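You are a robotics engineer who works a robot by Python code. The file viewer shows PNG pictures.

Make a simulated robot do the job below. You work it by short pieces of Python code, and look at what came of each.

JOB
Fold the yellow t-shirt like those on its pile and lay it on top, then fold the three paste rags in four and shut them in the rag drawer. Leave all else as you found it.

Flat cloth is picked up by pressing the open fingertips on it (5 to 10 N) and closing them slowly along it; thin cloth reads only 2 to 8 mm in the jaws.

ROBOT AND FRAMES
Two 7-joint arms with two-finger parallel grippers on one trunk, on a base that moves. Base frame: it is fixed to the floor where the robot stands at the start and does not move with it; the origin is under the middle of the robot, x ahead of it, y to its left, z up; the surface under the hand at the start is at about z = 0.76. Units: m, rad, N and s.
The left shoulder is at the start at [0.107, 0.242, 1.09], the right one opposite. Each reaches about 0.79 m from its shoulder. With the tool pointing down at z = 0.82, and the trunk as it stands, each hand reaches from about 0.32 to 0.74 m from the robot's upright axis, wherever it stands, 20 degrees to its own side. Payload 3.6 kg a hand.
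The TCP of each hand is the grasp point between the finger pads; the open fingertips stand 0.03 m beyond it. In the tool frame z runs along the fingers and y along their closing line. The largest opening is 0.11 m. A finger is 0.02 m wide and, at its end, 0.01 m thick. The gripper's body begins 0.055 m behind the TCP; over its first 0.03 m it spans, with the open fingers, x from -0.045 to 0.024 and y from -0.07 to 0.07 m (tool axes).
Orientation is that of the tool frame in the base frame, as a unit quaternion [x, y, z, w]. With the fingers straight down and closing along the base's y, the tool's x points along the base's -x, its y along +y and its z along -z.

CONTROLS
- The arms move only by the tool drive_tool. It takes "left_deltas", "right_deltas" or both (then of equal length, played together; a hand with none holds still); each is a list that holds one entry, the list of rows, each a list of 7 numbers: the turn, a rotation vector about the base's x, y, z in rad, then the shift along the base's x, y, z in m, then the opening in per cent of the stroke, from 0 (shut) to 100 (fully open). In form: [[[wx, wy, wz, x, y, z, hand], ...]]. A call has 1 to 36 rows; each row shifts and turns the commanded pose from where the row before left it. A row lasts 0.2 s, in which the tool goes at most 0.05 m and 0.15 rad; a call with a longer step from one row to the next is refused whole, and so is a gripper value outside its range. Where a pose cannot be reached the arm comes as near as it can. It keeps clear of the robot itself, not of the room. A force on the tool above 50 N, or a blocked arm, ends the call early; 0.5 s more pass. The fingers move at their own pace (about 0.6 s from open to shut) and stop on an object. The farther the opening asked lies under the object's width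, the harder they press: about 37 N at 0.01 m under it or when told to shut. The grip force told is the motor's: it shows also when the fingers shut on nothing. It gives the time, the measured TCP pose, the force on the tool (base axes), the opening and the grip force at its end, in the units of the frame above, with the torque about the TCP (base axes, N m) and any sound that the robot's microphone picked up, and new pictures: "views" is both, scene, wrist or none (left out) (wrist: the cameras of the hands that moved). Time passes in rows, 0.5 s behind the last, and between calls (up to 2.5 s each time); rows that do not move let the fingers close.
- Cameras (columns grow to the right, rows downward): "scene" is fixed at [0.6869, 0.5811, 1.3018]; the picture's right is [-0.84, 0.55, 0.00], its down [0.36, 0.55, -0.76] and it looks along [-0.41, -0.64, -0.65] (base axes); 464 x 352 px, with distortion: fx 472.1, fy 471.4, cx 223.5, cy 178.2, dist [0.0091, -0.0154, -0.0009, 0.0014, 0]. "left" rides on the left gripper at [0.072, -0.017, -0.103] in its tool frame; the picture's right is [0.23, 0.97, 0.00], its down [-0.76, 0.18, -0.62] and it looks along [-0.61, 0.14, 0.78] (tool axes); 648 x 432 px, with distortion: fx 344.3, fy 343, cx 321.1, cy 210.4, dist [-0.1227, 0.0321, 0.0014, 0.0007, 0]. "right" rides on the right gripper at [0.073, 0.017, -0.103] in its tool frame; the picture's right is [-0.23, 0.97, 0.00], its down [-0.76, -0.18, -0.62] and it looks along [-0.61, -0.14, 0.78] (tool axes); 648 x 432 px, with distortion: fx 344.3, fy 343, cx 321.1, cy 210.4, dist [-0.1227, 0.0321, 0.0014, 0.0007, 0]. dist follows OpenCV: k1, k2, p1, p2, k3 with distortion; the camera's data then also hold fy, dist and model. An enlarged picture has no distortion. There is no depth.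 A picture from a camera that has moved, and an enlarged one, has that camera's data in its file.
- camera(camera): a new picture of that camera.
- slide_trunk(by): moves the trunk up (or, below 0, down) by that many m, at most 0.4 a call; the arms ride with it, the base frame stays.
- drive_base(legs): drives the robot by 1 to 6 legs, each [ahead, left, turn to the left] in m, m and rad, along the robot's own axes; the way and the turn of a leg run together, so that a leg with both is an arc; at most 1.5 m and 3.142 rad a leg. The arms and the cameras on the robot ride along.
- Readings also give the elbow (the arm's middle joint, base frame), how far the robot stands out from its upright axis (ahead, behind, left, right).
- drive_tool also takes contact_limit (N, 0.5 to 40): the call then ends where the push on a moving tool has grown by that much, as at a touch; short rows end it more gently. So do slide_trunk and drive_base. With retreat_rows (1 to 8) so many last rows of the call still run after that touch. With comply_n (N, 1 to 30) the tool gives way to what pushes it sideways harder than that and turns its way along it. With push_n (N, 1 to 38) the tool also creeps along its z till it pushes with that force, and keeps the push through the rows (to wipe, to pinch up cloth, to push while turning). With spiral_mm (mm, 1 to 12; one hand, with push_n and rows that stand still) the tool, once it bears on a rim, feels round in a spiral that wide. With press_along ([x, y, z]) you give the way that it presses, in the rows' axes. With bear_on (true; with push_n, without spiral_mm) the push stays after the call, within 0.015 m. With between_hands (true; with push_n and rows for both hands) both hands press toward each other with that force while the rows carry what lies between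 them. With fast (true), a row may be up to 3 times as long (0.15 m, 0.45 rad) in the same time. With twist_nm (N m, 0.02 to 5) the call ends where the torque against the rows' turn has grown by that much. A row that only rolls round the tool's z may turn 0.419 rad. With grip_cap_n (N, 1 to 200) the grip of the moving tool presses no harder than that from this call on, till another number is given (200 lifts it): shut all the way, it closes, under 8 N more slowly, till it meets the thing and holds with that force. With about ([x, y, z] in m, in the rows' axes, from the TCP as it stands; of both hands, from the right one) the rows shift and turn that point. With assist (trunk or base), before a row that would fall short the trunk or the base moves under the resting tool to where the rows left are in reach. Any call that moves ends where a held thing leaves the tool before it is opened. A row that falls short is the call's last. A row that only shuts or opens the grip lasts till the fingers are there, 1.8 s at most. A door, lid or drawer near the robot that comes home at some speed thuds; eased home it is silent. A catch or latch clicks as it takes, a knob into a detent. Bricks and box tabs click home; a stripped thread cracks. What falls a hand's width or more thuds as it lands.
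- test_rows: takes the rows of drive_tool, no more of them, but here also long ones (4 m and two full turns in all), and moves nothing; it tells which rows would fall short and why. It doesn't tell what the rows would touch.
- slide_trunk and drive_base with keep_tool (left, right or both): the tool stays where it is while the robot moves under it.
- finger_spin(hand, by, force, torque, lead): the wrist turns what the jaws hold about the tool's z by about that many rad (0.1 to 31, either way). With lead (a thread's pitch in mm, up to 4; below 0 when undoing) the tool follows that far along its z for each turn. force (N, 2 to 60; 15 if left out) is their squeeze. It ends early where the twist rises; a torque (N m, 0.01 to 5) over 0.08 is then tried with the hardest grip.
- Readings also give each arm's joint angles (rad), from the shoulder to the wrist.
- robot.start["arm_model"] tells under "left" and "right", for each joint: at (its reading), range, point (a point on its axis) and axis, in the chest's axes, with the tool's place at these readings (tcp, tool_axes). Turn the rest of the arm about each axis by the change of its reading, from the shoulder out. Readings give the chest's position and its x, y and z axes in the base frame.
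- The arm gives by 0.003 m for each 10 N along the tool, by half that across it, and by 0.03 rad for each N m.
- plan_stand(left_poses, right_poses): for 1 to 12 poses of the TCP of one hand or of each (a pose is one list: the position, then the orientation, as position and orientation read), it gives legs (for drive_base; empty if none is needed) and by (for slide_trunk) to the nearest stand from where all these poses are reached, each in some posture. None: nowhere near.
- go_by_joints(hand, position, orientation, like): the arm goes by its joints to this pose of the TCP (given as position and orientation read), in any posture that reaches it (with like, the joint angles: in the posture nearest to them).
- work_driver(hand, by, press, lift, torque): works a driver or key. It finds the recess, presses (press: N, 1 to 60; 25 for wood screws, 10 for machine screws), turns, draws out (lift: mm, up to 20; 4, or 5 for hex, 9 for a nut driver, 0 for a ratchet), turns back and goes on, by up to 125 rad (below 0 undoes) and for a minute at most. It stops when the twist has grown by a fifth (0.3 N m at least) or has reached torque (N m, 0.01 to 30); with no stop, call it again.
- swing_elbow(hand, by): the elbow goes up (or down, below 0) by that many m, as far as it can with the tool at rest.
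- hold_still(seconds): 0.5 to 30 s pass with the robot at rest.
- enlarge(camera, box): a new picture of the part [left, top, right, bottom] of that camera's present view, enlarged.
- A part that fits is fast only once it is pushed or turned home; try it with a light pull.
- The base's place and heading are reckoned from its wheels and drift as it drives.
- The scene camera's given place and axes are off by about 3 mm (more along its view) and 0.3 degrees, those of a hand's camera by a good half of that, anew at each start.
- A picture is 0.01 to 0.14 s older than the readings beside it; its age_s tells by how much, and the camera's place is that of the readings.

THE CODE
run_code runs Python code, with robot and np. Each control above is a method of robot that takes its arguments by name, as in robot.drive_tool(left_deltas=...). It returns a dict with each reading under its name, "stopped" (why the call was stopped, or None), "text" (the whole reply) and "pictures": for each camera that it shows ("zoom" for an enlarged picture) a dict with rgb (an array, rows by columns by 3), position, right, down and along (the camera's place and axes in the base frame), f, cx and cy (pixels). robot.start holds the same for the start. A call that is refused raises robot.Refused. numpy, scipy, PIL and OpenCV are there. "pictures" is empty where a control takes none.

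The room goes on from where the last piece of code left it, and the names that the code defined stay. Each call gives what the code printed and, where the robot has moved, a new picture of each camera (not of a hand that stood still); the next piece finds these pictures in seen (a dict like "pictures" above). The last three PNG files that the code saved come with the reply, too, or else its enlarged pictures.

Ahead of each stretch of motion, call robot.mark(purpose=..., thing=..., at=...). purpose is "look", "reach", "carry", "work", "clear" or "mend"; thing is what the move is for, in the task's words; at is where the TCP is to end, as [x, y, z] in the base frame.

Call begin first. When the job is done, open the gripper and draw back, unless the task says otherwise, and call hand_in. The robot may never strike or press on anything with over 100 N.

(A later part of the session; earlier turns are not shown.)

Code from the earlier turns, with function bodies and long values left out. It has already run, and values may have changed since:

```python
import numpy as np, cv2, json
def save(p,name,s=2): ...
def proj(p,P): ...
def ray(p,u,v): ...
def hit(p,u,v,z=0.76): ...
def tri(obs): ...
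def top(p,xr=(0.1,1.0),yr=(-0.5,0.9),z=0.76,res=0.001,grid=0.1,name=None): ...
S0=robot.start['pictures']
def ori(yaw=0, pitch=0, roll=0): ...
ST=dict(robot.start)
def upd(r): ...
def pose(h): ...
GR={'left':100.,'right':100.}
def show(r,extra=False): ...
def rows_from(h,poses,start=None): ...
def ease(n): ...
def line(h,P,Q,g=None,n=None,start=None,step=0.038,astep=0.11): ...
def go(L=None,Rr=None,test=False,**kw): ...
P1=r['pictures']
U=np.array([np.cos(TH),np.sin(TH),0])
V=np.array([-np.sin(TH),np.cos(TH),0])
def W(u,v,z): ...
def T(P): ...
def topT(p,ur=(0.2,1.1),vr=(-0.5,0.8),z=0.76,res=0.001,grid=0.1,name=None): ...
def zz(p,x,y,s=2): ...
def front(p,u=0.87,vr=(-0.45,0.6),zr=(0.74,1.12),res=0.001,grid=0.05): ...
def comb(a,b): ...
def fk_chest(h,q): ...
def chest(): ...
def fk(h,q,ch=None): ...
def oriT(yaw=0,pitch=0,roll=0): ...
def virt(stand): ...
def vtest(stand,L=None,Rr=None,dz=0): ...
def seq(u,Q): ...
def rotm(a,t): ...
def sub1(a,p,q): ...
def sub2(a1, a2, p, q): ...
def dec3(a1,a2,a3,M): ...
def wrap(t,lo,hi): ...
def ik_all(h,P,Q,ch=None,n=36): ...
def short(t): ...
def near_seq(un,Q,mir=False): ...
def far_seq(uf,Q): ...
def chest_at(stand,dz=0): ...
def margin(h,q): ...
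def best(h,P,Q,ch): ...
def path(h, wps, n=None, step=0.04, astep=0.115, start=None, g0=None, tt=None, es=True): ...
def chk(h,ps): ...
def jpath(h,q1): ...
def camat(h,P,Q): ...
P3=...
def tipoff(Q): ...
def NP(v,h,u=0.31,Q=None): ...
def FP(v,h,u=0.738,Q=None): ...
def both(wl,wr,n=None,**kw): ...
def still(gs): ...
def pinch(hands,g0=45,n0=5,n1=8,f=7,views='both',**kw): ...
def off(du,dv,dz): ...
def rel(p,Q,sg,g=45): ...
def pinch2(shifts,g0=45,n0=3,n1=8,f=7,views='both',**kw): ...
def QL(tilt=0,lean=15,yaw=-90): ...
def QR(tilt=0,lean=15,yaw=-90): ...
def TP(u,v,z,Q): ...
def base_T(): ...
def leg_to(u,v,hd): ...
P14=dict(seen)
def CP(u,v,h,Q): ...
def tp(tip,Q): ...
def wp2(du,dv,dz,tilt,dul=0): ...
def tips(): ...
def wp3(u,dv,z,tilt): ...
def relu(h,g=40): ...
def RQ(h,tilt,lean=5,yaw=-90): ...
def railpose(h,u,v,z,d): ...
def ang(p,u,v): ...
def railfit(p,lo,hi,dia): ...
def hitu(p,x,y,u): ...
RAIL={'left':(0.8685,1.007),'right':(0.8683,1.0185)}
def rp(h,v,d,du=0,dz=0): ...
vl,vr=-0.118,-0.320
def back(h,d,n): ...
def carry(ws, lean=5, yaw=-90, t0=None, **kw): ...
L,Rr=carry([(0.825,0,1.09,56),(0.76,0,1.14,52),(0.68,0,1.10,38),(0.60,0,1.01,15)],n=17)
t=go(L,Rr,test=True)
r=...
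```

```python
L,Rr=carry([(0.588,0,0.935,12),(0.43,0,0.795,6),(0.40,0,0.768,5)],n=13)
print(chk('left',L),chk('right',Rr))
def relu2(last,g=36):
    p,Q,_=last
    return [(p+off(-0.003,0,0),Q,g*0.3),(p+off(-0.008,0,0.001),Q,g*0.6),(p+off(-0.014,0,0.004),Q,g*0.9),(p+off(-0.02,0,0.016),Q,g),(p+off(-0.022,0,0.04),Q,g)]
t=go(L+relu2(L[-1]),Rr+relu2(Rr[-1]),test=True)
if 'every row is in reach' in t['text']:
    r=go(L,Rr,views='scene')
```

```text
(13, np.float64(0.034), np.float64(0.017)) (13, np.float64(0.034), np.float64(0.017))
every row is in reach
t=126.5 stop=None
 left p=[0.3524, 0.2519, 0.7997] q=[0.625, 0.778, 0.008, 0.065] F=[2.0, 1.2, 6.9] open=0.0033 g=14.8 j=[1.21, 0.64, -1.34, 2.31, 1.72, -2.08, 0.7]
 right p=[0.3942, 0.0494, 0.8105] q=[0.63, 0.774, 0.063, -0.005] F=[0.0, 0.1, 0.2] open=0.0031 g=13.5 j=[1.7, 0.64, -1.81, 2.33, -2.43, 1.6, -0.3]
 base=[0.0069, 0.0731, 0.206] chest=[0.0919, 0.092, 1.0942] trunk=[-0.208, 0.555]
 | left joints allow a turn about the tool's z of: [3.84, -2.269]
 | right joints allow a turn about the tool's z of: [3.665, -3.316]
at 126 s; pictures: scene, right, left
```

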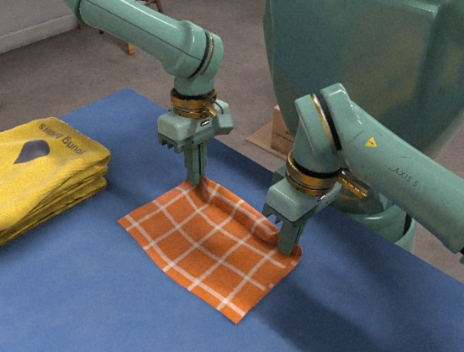

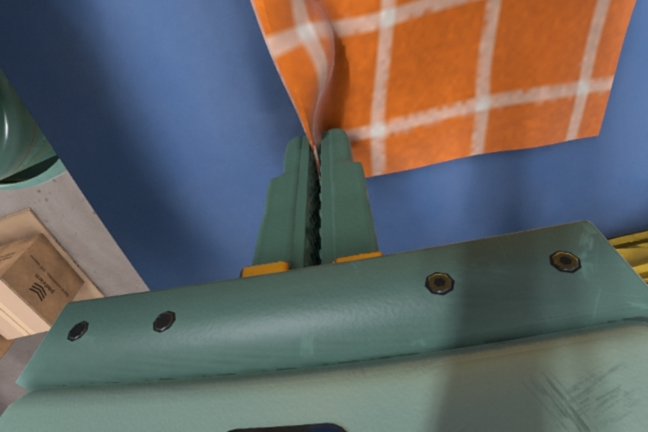

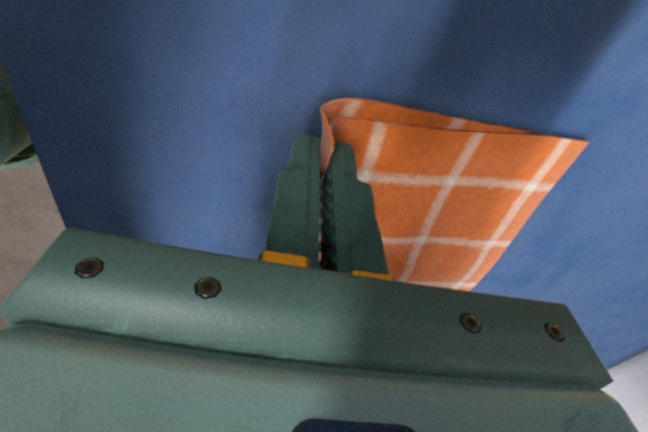

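```python
def relu3(h,g=36):
    p,Q=pose(h)
    return [(p+off(-0.002,0,0.004),Q,g*0.3),(p+off(-0.007,0,0.005),Q,g*0.6),(p+off(-0.013,0,0.007),Q,g*0.9),(p+off(-0.018,0,0.018),Q,g),(p+off(-0.016,0,0.045),Q,g)]
L=relu3('left');Rr=relu3('right')
robot.mark(purpose='clear',thing='orange paste rag',at=Rr[-1][0].tolist())
vl,vr=0.174,-0.028
L2=path('left',[(W(0.50,vl,0.95),QL(18,5),36),(*rp('left',vl,-0.04),36)],n=15,start=L[-1][:2],g0=36)
R2=path('right',[(W(0.50,vr,0.96),QR(18,5),36),(*rp('right',vr,-0.04),36)],n=15,start=Rr[-1][:2],g0=36)
print(chk('left',L+L2),chk('right',Rr+R2))
t=go(L+L2,Rr+R2,test=True)
if 'every row is in reach' in t['text']:
    r=go(L,Rr)
    robot.mark(purpose='reach',thing='white paste rag on the rail',at=rp('right',vr,0.012)[0].tolist())
    r=go(L2,R2,views='both'); P23=r['pictures']
    zl=robot.enlarge(camera='left',box=[230,0,460,153])['pictures']['zoom']; save(zl,'a.png',1.5)
    zr=robot.enlarge(camera='right',box=[220,90,460,250])['pictures']['zoom']; save(zr,'b.png',1.5)
```

```text
(20, np.float64(0.04), np.float64(0.073)) (20, np.float64(0.04), np.float64(0.073))
every row is in reach
t=127.9 stop=None
 left p=[0.3367, 0.2487, 0.8428] q=[0.625, 0.779, 0.008, 0.061] F=[0.6, 0.5, -0.1] open=0.0392 g=0.1 j=[1.37, 0.63, -1.36, 2.4, 1.91, -2.12, 0.85]
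 right p=[0.3783, 0.0469, 0.8558] q=[0.629, 0.775, 0.062, -0.007] F=[-0.5, 0.4, -0.1] open=0.0400 g=0.1 j=[1.79, 0.64, -1.73, 2.42, -2.34, 1.68, -0.28]
 base=[0.0069, 0.0731, 0.206] chest=[0.0921, 0.0921, 1.0941] trunk=[-0.208, 0.555]
 | left joints allow a turn about the tool's z of: [4.189, -2.269]
 | right joints allow a turn about the tool's z of: [3.84, -3.316]
t=131.9 stop=None
 left p=[0.7588, 0.3433, 1.0495] q=[0.553, 0.707, 0.316, 0.308] F=[2.1, 2.2, 0.2] open=0.0392 g=0.0 j=[1.68, 0.17, -0.95, 1.01, 1.0, -1.44, -0.44]
 right p=[0.8026, 0.1384, 1.0605] q=[0.583, 0.684, 0.364, 0.244] F=[1.3, 1.0, 0.5] open=0.0400 g=0.0 j=[1.99, 0.23, -1.58, 0.97, -2.4, 1.18, -0.95]
 base=[0.0069, 0.0731, 0.206] chest=[0.0922, 0.0922, 1.0944] trunk=[-0.208, 0.555]
 | left joints allow a turn about the tool's z of: [2.618, -4.014]
 | right joints allow a turn about the tool's z of: [4.189, -2.269]
at 132 s; pictures: scene, right, left, a.png, b.png
```

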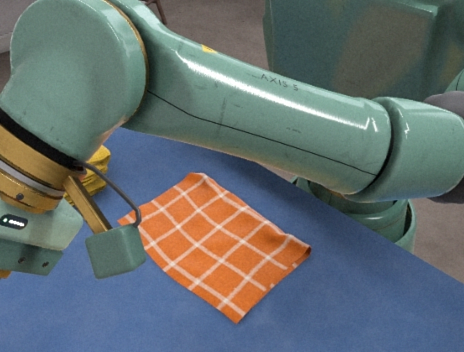

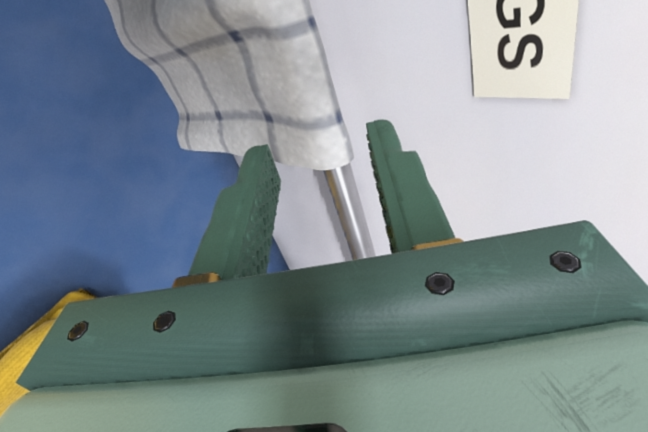

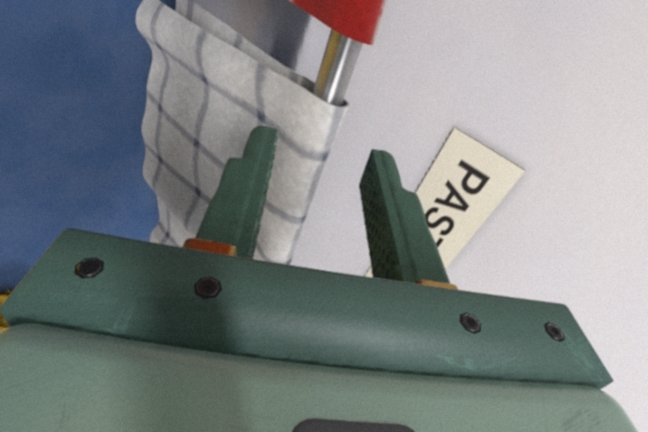

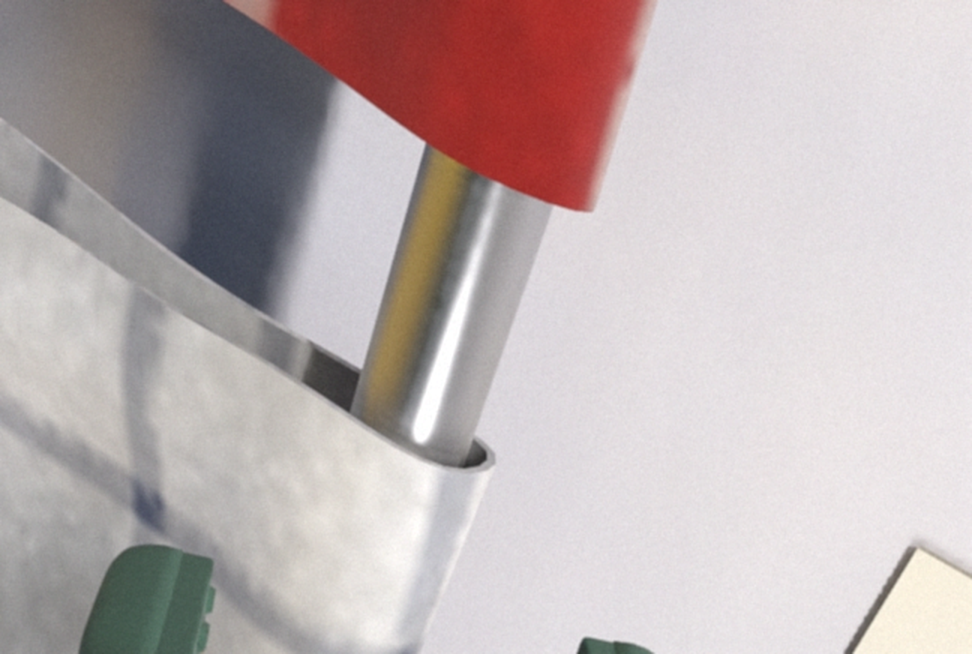

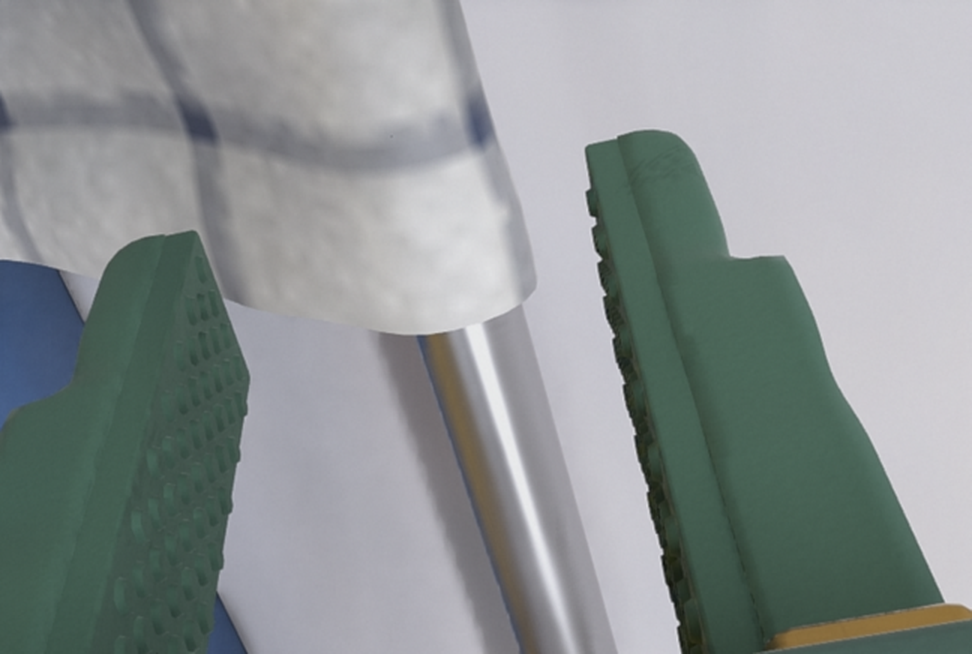

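```python
def railfit(p,lo,hi,dia=0.016,s=1.5):
    a=np.mean([ang(*zz(p,*x,s)) for x in lo]); b=np.mean([ang(*zz(p,*x,s)) for x in hi])
    D=dia/2/np.sin(abs(b-a)/2); m=(a+b)/2; o=T(p['position'])
    return np.array([o[0]+D*np.cos(m),o[2]+D*np.sin(m)])
fl=railfit(zl,[(427,144),(351,412)],[(553,206),(474,437)]); fr=railfit(zr,[(417,337),(519,653)],[(523,305),(617,653)])
print(fl,fr,hitu(*zz(zl,493,458,1.5),fl[0]),hitu(*zz(zr,535,285,1.5),fr[0]),hitu(*zz(zl,592,211,1.5),fl[0]))
z=robot.enlarge(camera='scene',box=[110,150,330,330])['pictures']['zoom']; save(z,'a.png',2.2)
```

```text
[0.86975593 1.00627502] [0.86624412 1.01848165] [0.8698 0.189  1.0191] [ 0.8662 -0.0506  1.0334] [0.8698 0.2195 1.02  ]
at 132 s; pictures: a.png
```

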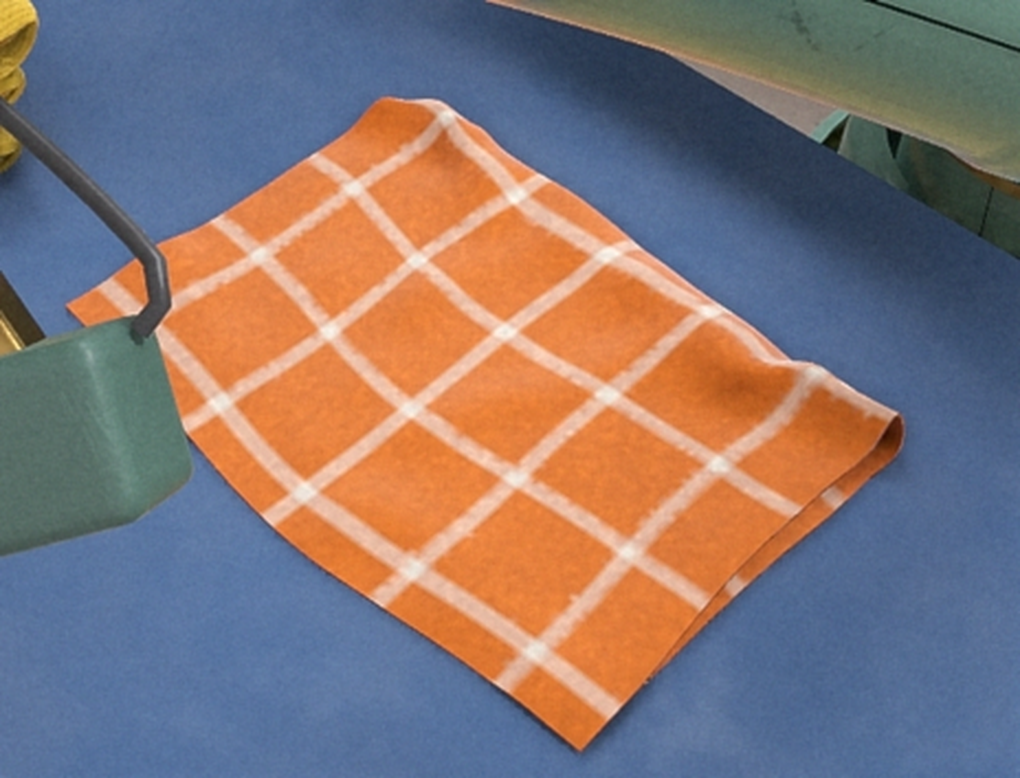

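```python
RAIL={'left':tuple(fl),'right':tuple(fr)}
def take(vl,vr,name,dest):
    L,Rr=both([(*rp('left',vl,-0.018),36),(*rp('left',vl,0.012),36)],[(*rp('right',vr,-0.018),36),(*rp('right',vr,0.012),36)],n=5)
    r=go(L,Rr,contact_limit=5)
    if r['stopped'] is not None: return False
    r=upd(robot.drive_tool(left_deltas=still([0,0]),right_deltas=still([0,0]),grip_cap_n=10)); GR['left']=GR['right']=0.; show(r)
    if max(r['left_opening'],r['right_opening'])>0.0225: return False
    robot.mark(purpose='carry',thing=name,at=dest.tolist())
    r=go(back('left',0.028,10),back('right',0.028,10),views='wrist')
    return r['stopped'] is None and min(r['left_opening'],r['right_opening'])>0.0015
print(take(0.168,-0.030,'white paste rag off the rail',W(0.39,0.25,0.80)))
```

```text
t=134.5 stop=None
 left p=[0.8018, 0.3425, 1.0169] q=[0.55, 0.71, 0.316, 0.306] F=[1.7, 2.1, 0.1] open=0.0392 g=0.1 j=[1.74, -0.01, -0.98, 0.55, 0.94, -1.13, -0.67]
 right p=[0.8398, 0.1465, 1.0297] q=[0.578, 0.687, 0.365, 0.246] F=[0.8, 1.5, 0.9] open=0.0400 g=0.0 j=[1.9, 0.06, -1.53, 0.6, -2.31, 1.02, -1.11]
 base=[0.0069, 0.0731, 0.206] chest=[0.0923, 0.092, 1.0944] trunk=[-0.208, 0.555]
 | left joints allow a turn about the tool's z of: [2.269, -3.84]
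 | right joints allow a turn about the tool's z of: [4.189, -1.92]
t=136.9 stop=None
 left p=[0.8019, 0.3424, 1.0178] q=[0.552, 0.71, 0.316, 0.302] F=[1.5, 3.6, 0.5] open=0.0194 g=9.6 j=[1.75, -0.02, -0.98, 0.52, 0.94, -1.13, -0.69]
 right p=[0.8399, 0.1468, 1.0305] q=[0.575, 0.688, 0.367, 0.248] F=[1.9, 0.0, 3.5] open=0.0196 g=9.0 j=[1.9, 0.07, -1.54, 0.6, -2.31, 1.01, -1.11]
 base=[0.0069, 0.0731, 0.206] chest=[0.0919, 0.0923, 1.0944] trunk=[-0.208, 0.555]
 | left joints allow a turn about the tool's z of: [2.269, -3.84]
 | right joints allow a turn about the tool's z of: [4.189, -1.92]
t=139.4 stop=None
 left p=[0.7799, 0.3374, 1.0348] q=[0.55, 0.713, 0.313, 0.303] F=[2.0, 2.2, 0.3] open=0.0024 g=35.4 j=[1.7, 0.08, -0.96, 0.81, 0.96, -1.33, -0.52]
 right p=[0.8174, 0.142, 1.0466] q=[0.577, 0.686, 0.368, 0.248] F=[1.2, 1.4, 0.5] open=0.0101 g=11.4 j=[1.95, 0.18, -1.58, 0.86, -2.38, 1.1, -0.98]
 base=[0.0069, 0.0731, 0.206] chest=[0.0921, 0.0922, 1.0944] trunk=[-0.208, 0.555]
 | left joints allow a turn about the tool's z of: [2.618, -4.014]
 | right joints allow a turn about the tool's z of: [4.189, -2.094]
True
at 140 s; pictures: scene, right, left
```

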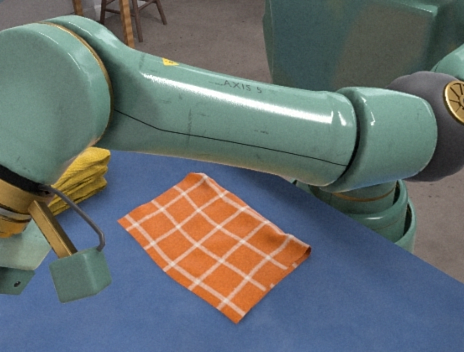

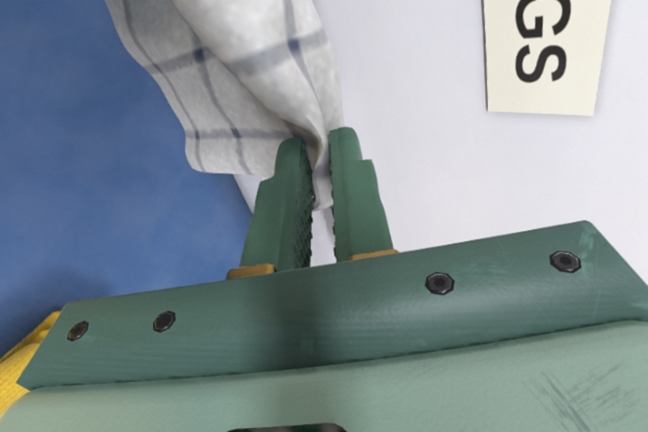

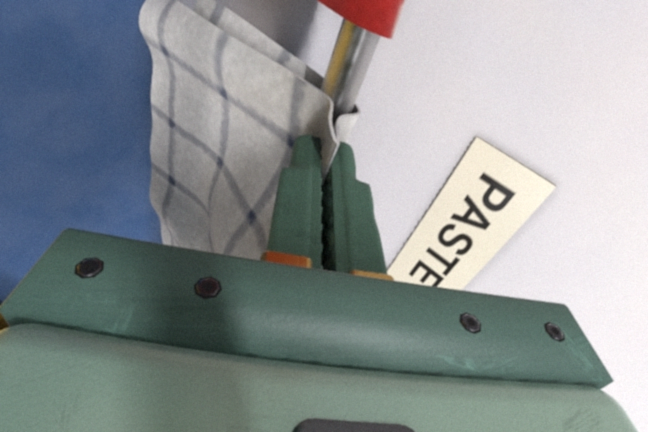

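```python
r=upd(robot.drive_tool(right_deltas=still([0]),grip_cap_n=200)); show(r)
z=robot.enlarge(camera='right',box=[220,60,430,230])['pictures']['zoom']; save(z,'a.png',1.5)
```

```text
t=141.0 stop=None
 left p=[0.7798, 0.3376, 1.035] q=[0.551, 0.711, 0.316, 0.303] F=[2.0, 2.0, 0.4] open=0.0026 g=12.1 j=[1.7, 0.08, -0.96, 0.81, 0.95, -1.33, -0.52]
 right p=[0.8177, 0.142, 1.0468] q=[0.577, 0.686, 0.367, 0.247] F=[1.4, 1.7, 0.3] open=0.0051 g=25.3 j=[1.95, 0.18, -1.58, 0.86, -2.38, 1.1, -0.98]
 base=[0.0069, 0.0731, 0.206] chest=[0.0922, 0.0921, 1.0944] trunk=[-0.208, 0.555]
 | right joints allow a turn about the tool's z of: [4.189, -2.094]
at 141 s; pictures: scene, right, a.png
```

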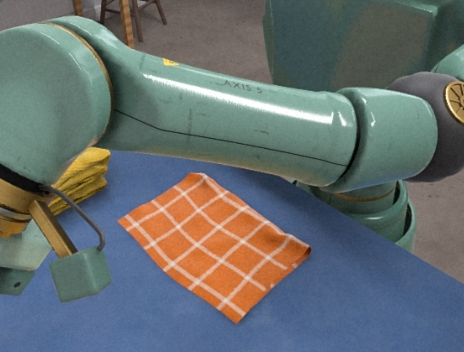

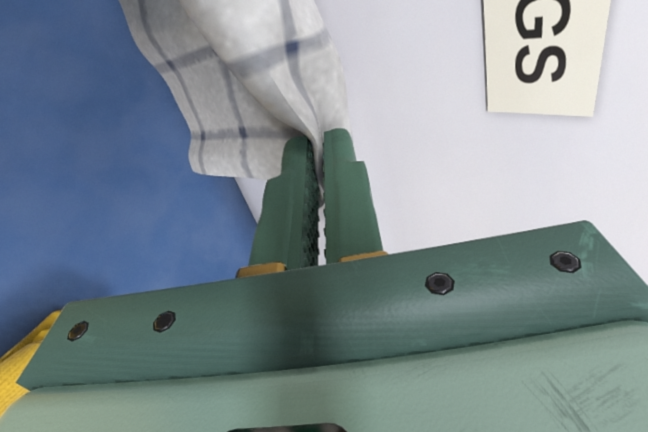

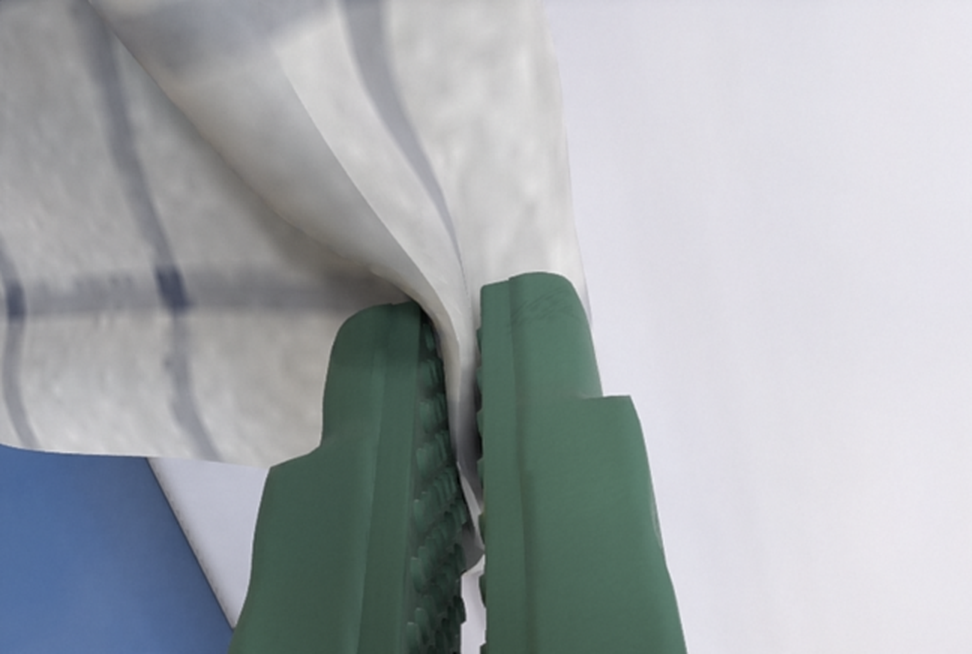

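```python
for n,obs in[('blue book top',[(P1['left'],563,45),(P3['left'],494,189)]),('blue far',[(P1['left'],457,117),(P3['left'],568,259)]),('divider',[(P1['left'],601,63),(P3['left'],535,74)]),('divider2',[(P1['left'],611,80),(P3['left'],581,32)])]:
    X,e=tri(obs);print(n,T(X),e)
L,Rr=carry([(0.825,0,1.09,56),(0.76,0,1.14,52),(0.68,0,1.10,38),(0.62,0,1.0,15)],n=17)
t=go(L,Rr,test=True)
if 'every row is in reach' in t['text']:
    r=go(L,Rr,grip_cap_n=200)
    if r['stopped'] is None:
        print(T(ST['left_elbow']))
        r=upd(robot.drive_base(legs=[leg_to(0.022,0.343,0)])); show(r); print(base_T(),[T(x) for x in tips()],T(ST['left_elbow']))
```

```text
blue book top [0.3711 0.5638 0.8587] [array([-0.1,  0.7]), array([-1. , -0.2])]
blue far [0.5099 0.5641 0.8594] [array([-0.1, -1.1]), array([1.5, 0.4])]
divider [0.3407 0.6467 0.823 ] [array([ 0.3, -1.9]), array([3.2, 0.2])]
divider2 [0.3398 0.6868 0.8209] [array([ 0. , -0.2]), array([ 0.2, -0. ])]
every row is in reach
t=146.3 stop=None
 left p=[0.5634, 0.2937, 1.0282] q=[0.617, 0.775, 0.071, 0.117] F=[1.1, 0.7, -0.1] open=0.0024 g=37.0 j=[1.73, 0.38, -1.05, 1.56, 2.15, -2.36, 0.38]
 right p=[0.6026, 0.0956, 1.0408] q=[0.629, 0.766, 0.126, 0.046] F=[0.0, 1.0, 0.1] open=0.0046 g=24.2 j=[2.15, 0.47, -1.62, 1.55, -2.02, 1.79, -1.03]
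 base=[0.0069, 0.0731, 0.206] chest=[0.092, 0.0923, 1.0953] trunk=[-0.208, 0.555]
 | left joints allow a turn about the tool's z of: [3.665, -3.491]
 | right joints allow a turn about the tool's z of: [4.363, -1.92]
[0.4268 0.4061 1.079 ]
t=148.8 stop=None
 left p=[0.5054, 0.5643, 1.0284] q=[0.618, 0.774, 0.073, 0.116] F=[1.3, 0.9, 0.0] open=0.0024 g=37.4 j=[1.73, 0.38, -1.05, 1.56, 2.15, -2.36, 0.38]
 right p=[0.5439, 0.3668, 1.0411] q=[0.629, 0.766, 0.127, 0.047] F=[-0.2, 0.3, 0.1] open=0.0046 g=24.1 j=[2.15, 0.48, -1.62, 1.56, -2.02, 1.79, -1.03]
 base=[-0.0541, 0.3446, 0.206] chest=[0.0338, 0.3639, 1.0955] trunk=[-0.209, 0.554]
[ 0.0187      0.3483     -0.19706942] [array([0.6194, 0.4443, 0.9995]), array([0.6159, 0.2482, 1.0122])] [0.4275 0.6829 1.0798]
at 149 s; pictures: scene, right, left
```

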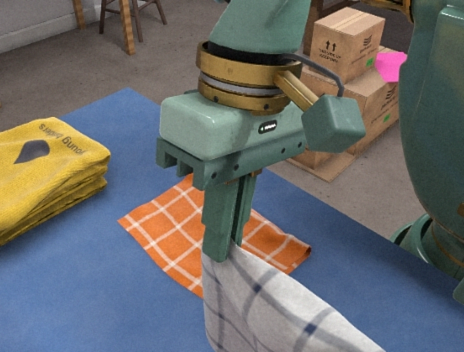

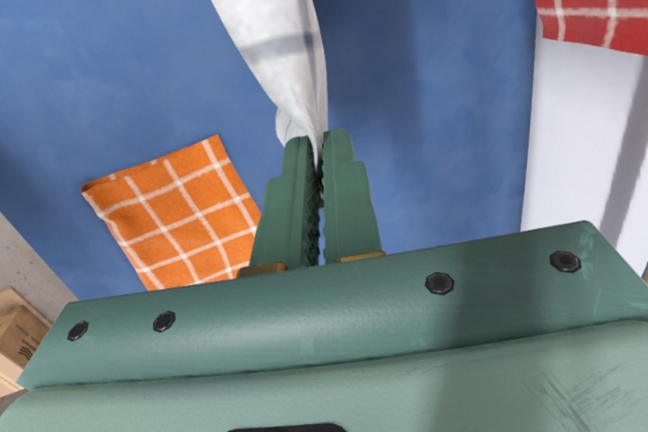

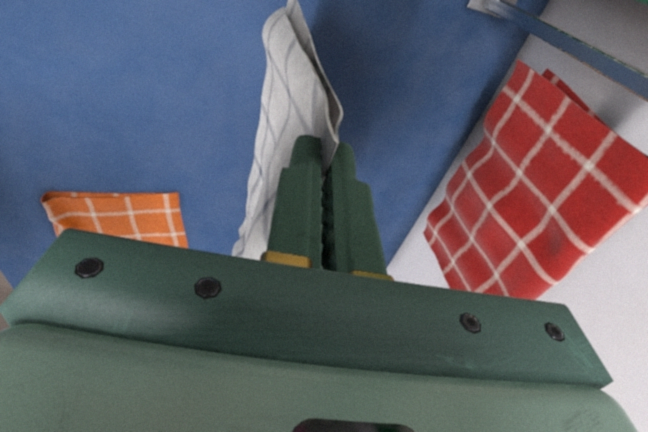

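```python
L,Rr=carry([(0.615,0,0.93,13),(0.44,0,0.793,9),(0.405,0,0.772,9)],n=13)
print(chk('left',L),chk('right',Rr))
t=go(L+relu2(L[-1]),Rr+relu2(Rr[-1]),test=True)
def relu4(h,g=36):
    p,Q=pose(h)
    return [(p+off(-0.003,0,0.001),Q,g*0.3),(p+off(-0.009,0,0.002),Q,g*0.6),(p+off(-0.017,0,0.003),Q,g*0.9),(p+off(-0.027,0,0.008),Q,g),(p+off(-0.028,0,0.025),Q,g),(p+off(-0.02,0,0.055),Q,g)]
if 'every row is in reach' in t['text']:
    r=go(L,Rr)
    print(T(ST['left_elbow']))
    L=relu4('left');Rr=relu4('right')
    L+=line('left',W(0.45,0.44,0.96),QL(5,5),36,n=4,start=L[-1][:2]);Rr+=line('right',W(0.45,0.22,0.97),QR(5,5),36,n=4,start=Rr[-1][:2])
    L=L[:6]+[(a,b,36) for a,b,_ in L[6:]];Rr=Rr[:6]+[(a,b,36) for a,b,_ in Rr[6:]]
    t=go(L,Rr,test=True)
    if 'every row is in reach' in t['text']:
        robot.mark(purpose='clear',thing='white paste rag',at=Rr[-1][0].tolist())
        r=go(L,Rr,views='both'); P24=r['pictures']
```

```text
(13, np.float64(0.036), np.float64(0.012)) (13, np.float64(0.036), np.float64(0.011))
every row is in reach
t=152.1 stop=None
 left p=[0.2983, 0.521, 0.8014] q=[0.625, 0.776, 0.032, 0.083] F=[1.1, 0.5, 0.2] open=0.0024 g=36.6 j=[1.13, 0.61, -1.28, 2.33, 1.68, -2.18, 0.73]
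 right p=[0.337, 0.3227, 0.8147] q=[0.63, 0.771, 0.088, 0.017] F=[0.1, 0.6, 0.5] open=0.0046 g=23.8 j=[1.71, 0.63, -1.83, 2.36, -2.52, 1.63, -0.25]
 base=[-0.054, 0.3445, 0.206] chest=[0.0335, 0.364, 1.0959] trunk=[-0.209, 0.554]
 | left joints allow a turn about the tool's z of: [3.84, -2.269]
 | right joints allow a turn about the tool's z of: [3.665, -3.491]
[0.3436 0.7458 0.9248]
every row is in reach
t=154.6 stop=None
 left p=[0.3491, 0.5234, 0.9609] q=[0.625, 0.778, 0.006, 0.061] F=[0.3, 0.4, -0.4] open=0.0396 g=0.0 j=[1.65, 0.55, -1.19, 2.14, 2.35, -2.28, 0.82]
 right p=[0.3949, 0.3091, 0.9705] q=[0.628, 0.776, 0.06, -0.009] F=[0.0, 1.0, 0.0] open=0.0394 g=0.1 j=[2.03, 0.73, -1.57, 2.18, -2.0, 1.81, -0.68]
 base=[-0.0541, 0.3445, 0.206] chest=[0.0336, 0.364, 1.0957] trunk=[-0.209, 0.554]
 | left joints allow a turn about the tool's z of: [4.189, -3.316]
 | right joints allow a turn about the tool's z of: [4.189, -2.443]
at 155 s; pictures: scene, right, left
```

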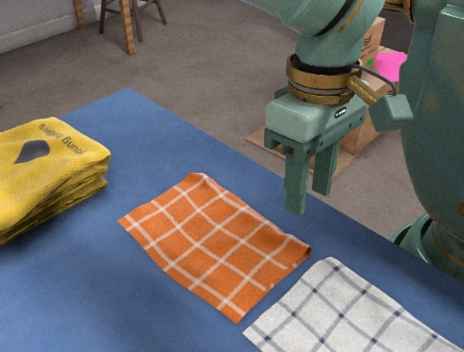

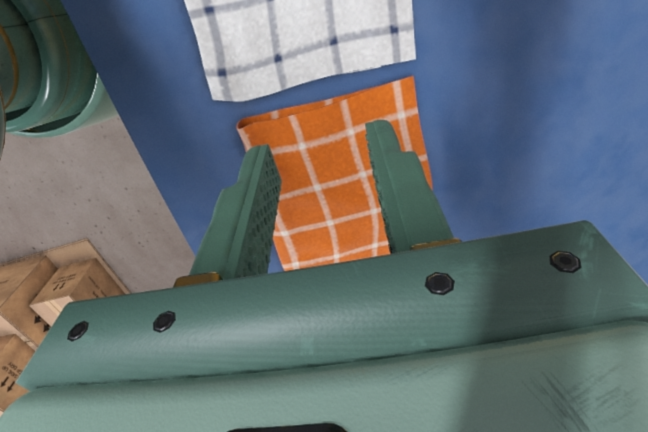

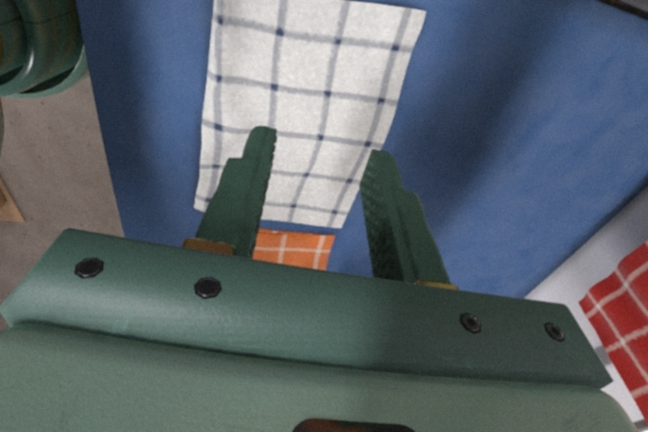

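```python
def DQ(tilt,lean=0,yaw=-90): return QR(tilt,lean,yaw)
for hd in(-45,-55,-65):
  for tl in(60,75):
    st=(0.02,0.33,hd)
    s=[(TP(u,-0.145,z,DQ(tl)),DQ(tl),50) for u,z in[(0.18,0.72),(0.262,0.665),(0.1,0.665),(-0.03,0.665)]]
    print(hd,tl,short(vtest(st,None,s)))
```

```text
-45 60 OK
-45 75 right hand : row 1 (row 1: joint 4 at its end ; short by 0.17 m and 0.89 rad
-55 60 OK
-55 75 OK
-65 60 OK
-65 75 OK
at 155 s; pictures: scene
```

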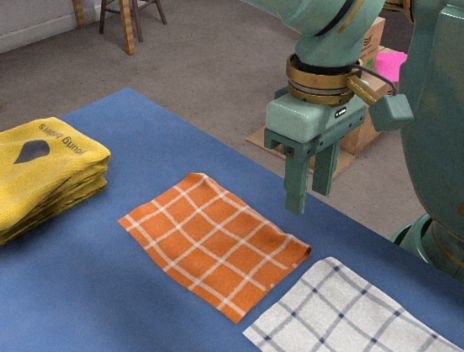

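```python
lg=leg_to(0.0,0.30,-55); print(lg)
robot.mark(purpose='reach',thing='rag drawer handle',at=W(0.235,-0.145,0.68).tolist())
r=upd(robot.drive_base(legs=[lg])); show(r); print(base_T(),[T(x) for x in tips()])
```

```text
[0.005985416018724017, -0.05341295032880383, -0.9564915783575616]
t=157.5 stop=None
 left p=[0.3084, 0.0592, 0.9604] q=[0.918, 0.391, -0.023, 0.058] F=[0.7, 0.1, 0.1] open=0.0396 g=0.1 j=[1.65, 0.55, -1.19, 2.15, 2.35, -2.28, 0.82]
 right p=[0.1556, -0.0974, 0.9702] q=[0.92, 0.387, 0.057, 0.021] F=[0.8, 0.4, 0.0] open=0.0394 g=0.1 j=[2.03, 0.73, -1.57, 2.18, -2.0, 1.81, -0.68]
 base=[-0.0611, 0.295, -0.778] chest=[0.0012, 0.2334, 1.0957] trunk=[-0.209, 0.554]
[ 1.60000000e-03  3.01300000e-01 -5.65761165e+01] [array([ 0.3133, -0.0099,  0.9306]), array([ 0.1355, -0.1282,  0.9404])]
at 158 s; pictures: scene, right, left
```

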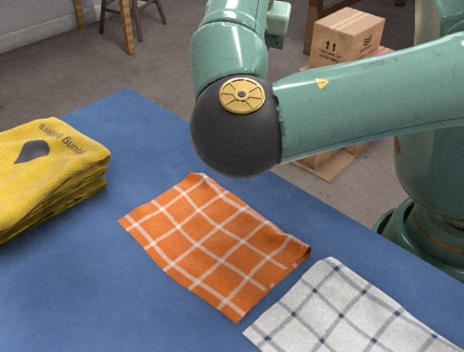

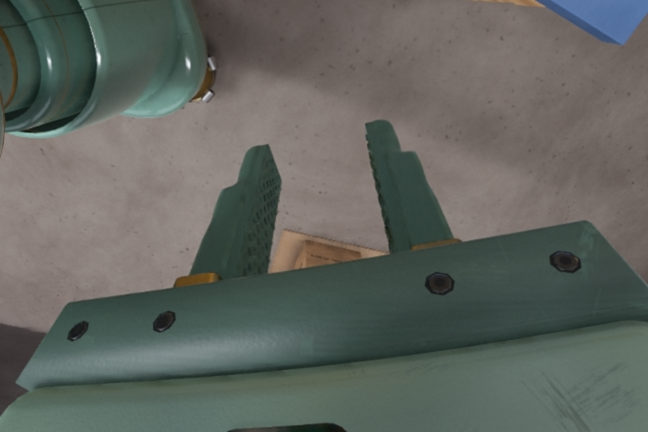

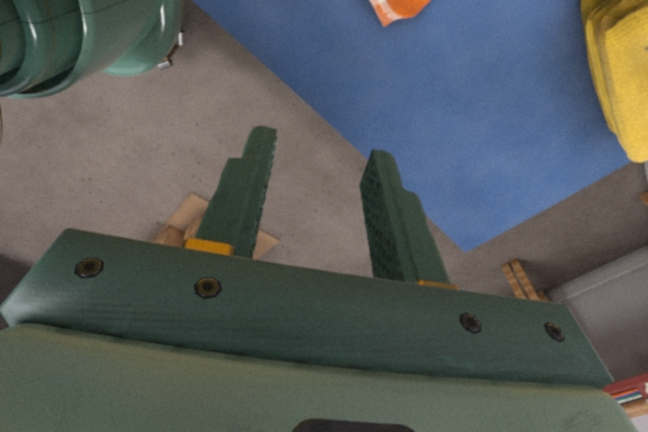

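```python
Qd=DQ(65)
Rr=path('right',[(TP(0.12,-0.14,0.82,DQ(35,0,-115)),DQ(35,0,-115),40),(TP(0.14,-0.145,0.715,Qd),Qd,40)])
print(chk('right',Rr))
t=go(None,Rr,test=True)
if 'every row is in reach' in t['text']:
    r=go(None,Rr,views='both'); P25=r['pictures']
    save(np.rot90(P25['right']['rgb'],1),'a.png',2)
```

```text
(14, np.float64(0.022), np.float64(0.126))
right hand would fall short: row 7 (row 7: joint 4 at its end (1 is at the shoulder); short by 0.021 m and 0.122 rad; another posture of the arm reaches the last pose; with assist the robot looks for a place from which the rows are in reach)
at 158 s; pictures: scene
```

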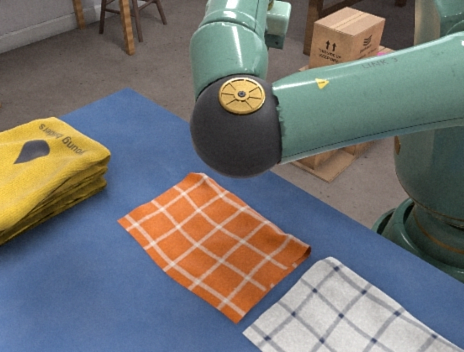

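```python
def tr(Rr): return short(robot.test_rows(right_deltas=[rows_from('right',Rr)])['text'])
for tl in(55,65):
  Qd=DQ(tl)
  for mid in [None,(TP(0.14,-0.17,0.80,DQ(25,0,-125)),DQ(25,0,-125),40),(TP(0.14,-0.19,0.82,DQ(30,0,-110)),DQ(30,0,-110),40)]:
    Rr=path('right',([mid] if mid else [])+[(TP(0.15,-0.145,0.72,Qd),Qd,40)])
    print(tl,chk('right',Rr),tr(Rr))
  for u in(0.15,0.262,0.1,-0.03):
    b=best('right',TP(u,-0.145,0.665 if u!=0.15 else 0.72,Qd),Qd,chest()); print('   ',u,{k:(float(x[0]),x[1].tolist(),x[2].tolist()) for k,x in b.items() if k[1]=='+'})
```

```text
55 (11, np.float64(0.027), np.float64(0.143)) OK
55 (13, np.float64(0.032), np.float64(0.125)) OK
55 (13, np.float64(0.023), np.float64(0.126)) OK
    0.15 {'N+': (0.41, [0.1, 0.55, -0.29, 2.1, -2.44, 1.07, -2.47], [-0.2789, 0.0009, 0.8205])}
    0.262 {'N+': (0.39, [1.48, 0.56, -2.17, 1.72, 2.46, 0.42, 0.23], [-0.1222, -0.2151, 0.9843])}
    0.1 {'N+': (0.54, [1.18, 1.1, -1.94, 1.98, 2.09, 0.22, 0.29], [-0.2933, -0.1739, 0.9849])}
    -0.03 {'N+': (0.54, [-0.18, 1.33, -0.57, 1.97, -0.38, 0.27, 2.45], [-0.3989, -0.0744, 0.999])}
65 (12, np.float64(0.025), np.float64(0.142)) OK
65 (14, np.float64(0.032), np.float64(0.127)) right hand : row 8, 9, 10, 11, 12 (row 8: joint 5 at its end ; short by 0.017 m and 0.122 rad
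65 (14, np.float64(0.022), np.float64(0.129)) OK
    0.15 {'N+': (0.49, [0.13, 0.77, -0.48, 2.02, -2.01, 0.57, -2.49], [-0.3139, -0.0353, 0.8556])}
    0.262 {'N+': (0.79, [1.12, 0.67, -1.78, 1.65, 2.05, 0.27, 0.39], [-0.1749, -0.1812, 0.9195])}
    0.1 {'N+': (0.64, [0.5, 1.08, -1.18, 1.87, 0.23, 0.15, 1.95], [-0.3306, -0.1112, 0.9289])}
    -0.03 {'N+': (0.68, [0.74, 1.37, -1.69, 1.84, 0.51, 0.64, 1.45], [-0.3696, -0.1203, 1.01])}
at 158 s; pictures: scene
```

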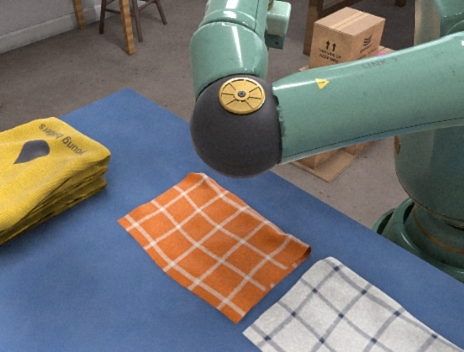

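```python
Qd=DQ(50)
Rr=path('right',[(TP(0.17,-0.145,0.725,Qd),Qd,40)])
full=Rr+[(TP(u,-0.145,0.66,Qd),Qd,40) for u in(0.26,0.2,0.15,0.1,0.05,0,-0.04)]
s=tr(full); print(chk('right',Rr),s)
if s=='OK':
    r=go(None,Rr,views='both'); P25=r['pictures']
    save(np.rot90(P25['right']['rgb'],1),'a.png',2)
```

```text
(11, np.float64(0.026), np.float64(0.138)) OK
t=160.3 stop=None
 left p=[0.3082, 0.0592, 0.9606] q=[0.918, 0.391, -0.023, 0.058] F=[0.7, -0.2, -0.2] open=0.0396 g=0.1 j=[1.65, 0.55, -1.19, 2.15, 2.35, -2.28, 0.82]
 right p=[0.1728, -0.1111, 0.7437] q=[0.571, 0.704, 0.328, 0.265] F=[1.5, 0.5, 1.3] open=0.0425 g=0.2 j=[1.23, 1.0, -1.71, 2.11, -2.83, 0.48, -1.05]
 base=[-0.0611, 0.295, -0.776] chest=[0.001, 0.233, 1.0952] trunk=[-0.209, 0.554]
 | right joints allow a turn about the tool's z of: [5.76, -1.92]
at 160 s; pictures: scene, right, a.png
```

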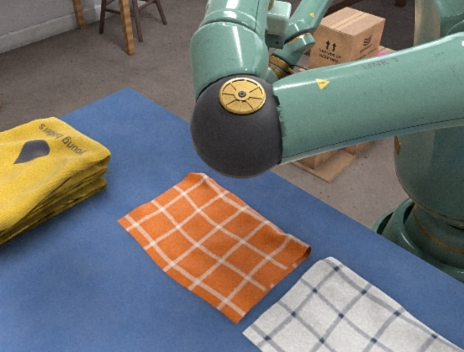

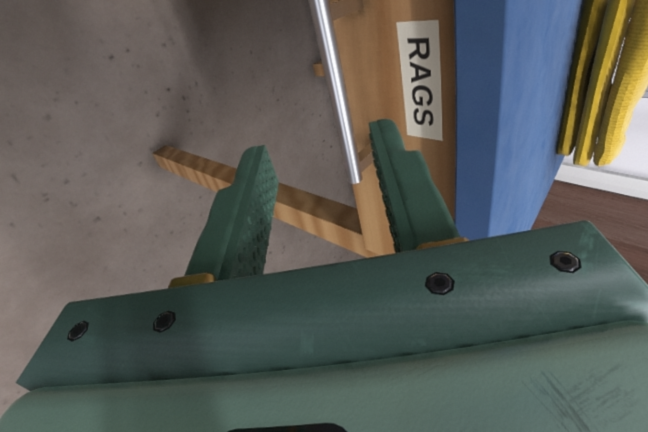

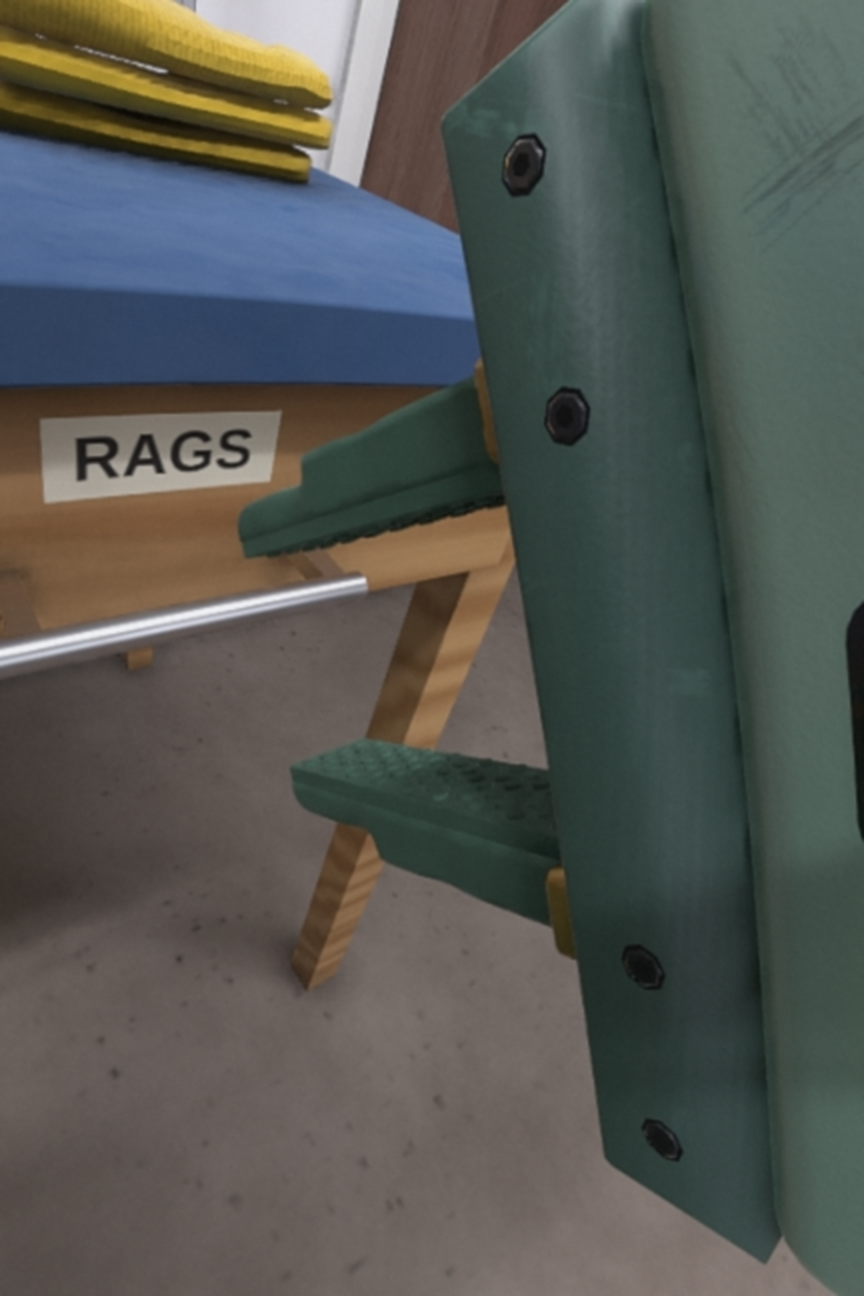

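```python
zr=robot.enlarge(camera='right',box=[230,0,530,200])['pictures']['zoom']; save(zr,'a.png',2)
p=P25['right']
X,e=tri([(p,357,183),(P14['left'],62,115)]);print('bar R end',T(X),e)
X,e=tri([(p,357,183),(S0['right'],217,23)]);print('bar R end',T(X),e)
print(T(p['position']),[np.degrees(ang(p,*x)).round(2) for x in[(318,5),(340,100),(357,180),(457,100),(496,100),(385,265)]])
for z in(0.65,0.66,0.67): print(z,T(hit(P14['left'],62,115,z)),T(hit(P14['left'],127,48,z)),T(hit(p,357,183,z)))
```

```text
bar R end [ 0.2516 -0.2276  0.6633] [array([-4.7, -5.7]), array([-3.9,  2.9])]
bar R end [ 0.2663 -0.2253  0.6576] [array([ -0.4, -18.7]), array([-13.6,  -0.8])]
[ 0.0782 -0.073   0.8229] [np.float64(-42.07), np.float64(-41.88), np.float64(-41.84), np.float64(-22.55), np.float64(-16.48), np.float64(-39.25)]
0.65 [ 0.2509 -0.2318  0.65  ] [ 0.2478 -0.0915  0.65  ] [ 0.2705 -0.2497  0.65  ]
0.66 [ 0.252  -0.2226  0.66  ] [ 0.249  -0.0858  0.66  ] [ 0.2594 -0.2395  0.66  ]
0.67 [ 0.2531 -0.2134  0.67  ] [ 0.2501 -0.08    0.67  ] [ 0.2483 -0.2293  0.67  ]
at 160 s; pictures: a.png
```

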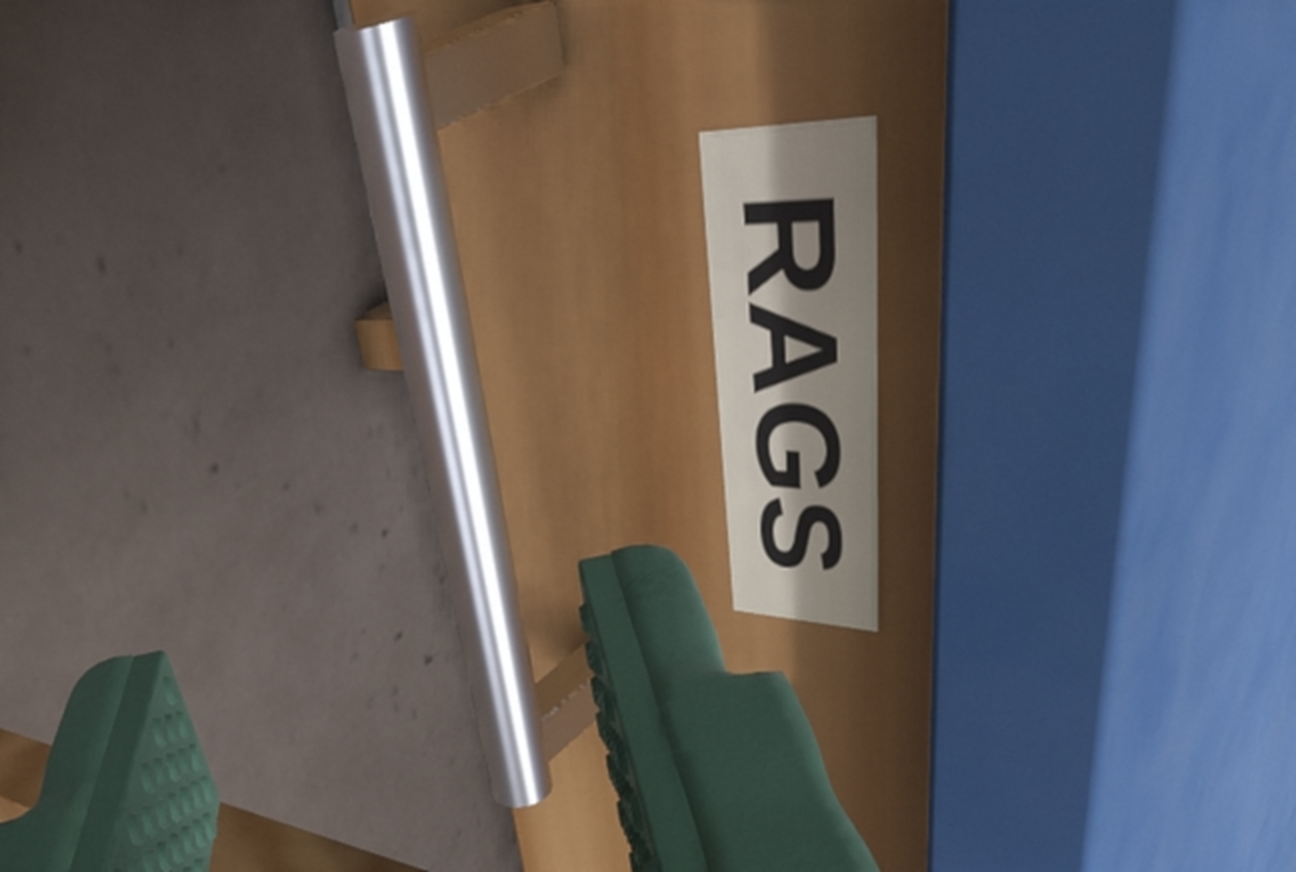

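```python
for dia in(0.010,0.012,0.014): print(dia,railfit(zr,[(335,35),(497,798)],[(414,18),(551,790)],dia,2))
for u in(0.246,):
    print(hitu(*zz(zr,375,25),u),hitu(*zz(zr,524,800),u))
for x in[(555,2),(563,64),(584,645)]:
    print([hitu(*zz(zr,*x),u) for u in(0.275,0.285)])
print([hitu(*zz(zr,515,830),u) for u in(0.275,0.285)])
```

```text
0.01 [0.23138826 0.68482649]
0.012 [0.26202592 0.65721179]
0.014 [0.29266357 0.62959709]
[ 0.246  -0.0931  0.6727] [ 0.246  -0.2263  0.6705]
[array([ 0.275 , -0.0979,  0.6823]), array([ 0.285 , -0.0992,  0.6752])]
[array([ 0.275 , -0.1059,  0.6823]), array([ 0.285 , -0.1076,  0.6751])]
[array([ 0.275 , -0.2077,  0.6687]), array([ 0.285 , -0.2146,  0.6609])]
[array([ 0.275 , -0.263 ,  0.6394]), array([ 0.285 , -0.2726,  0.63  ])]
at 160 s; pictures: none, as the robot has not moved
```

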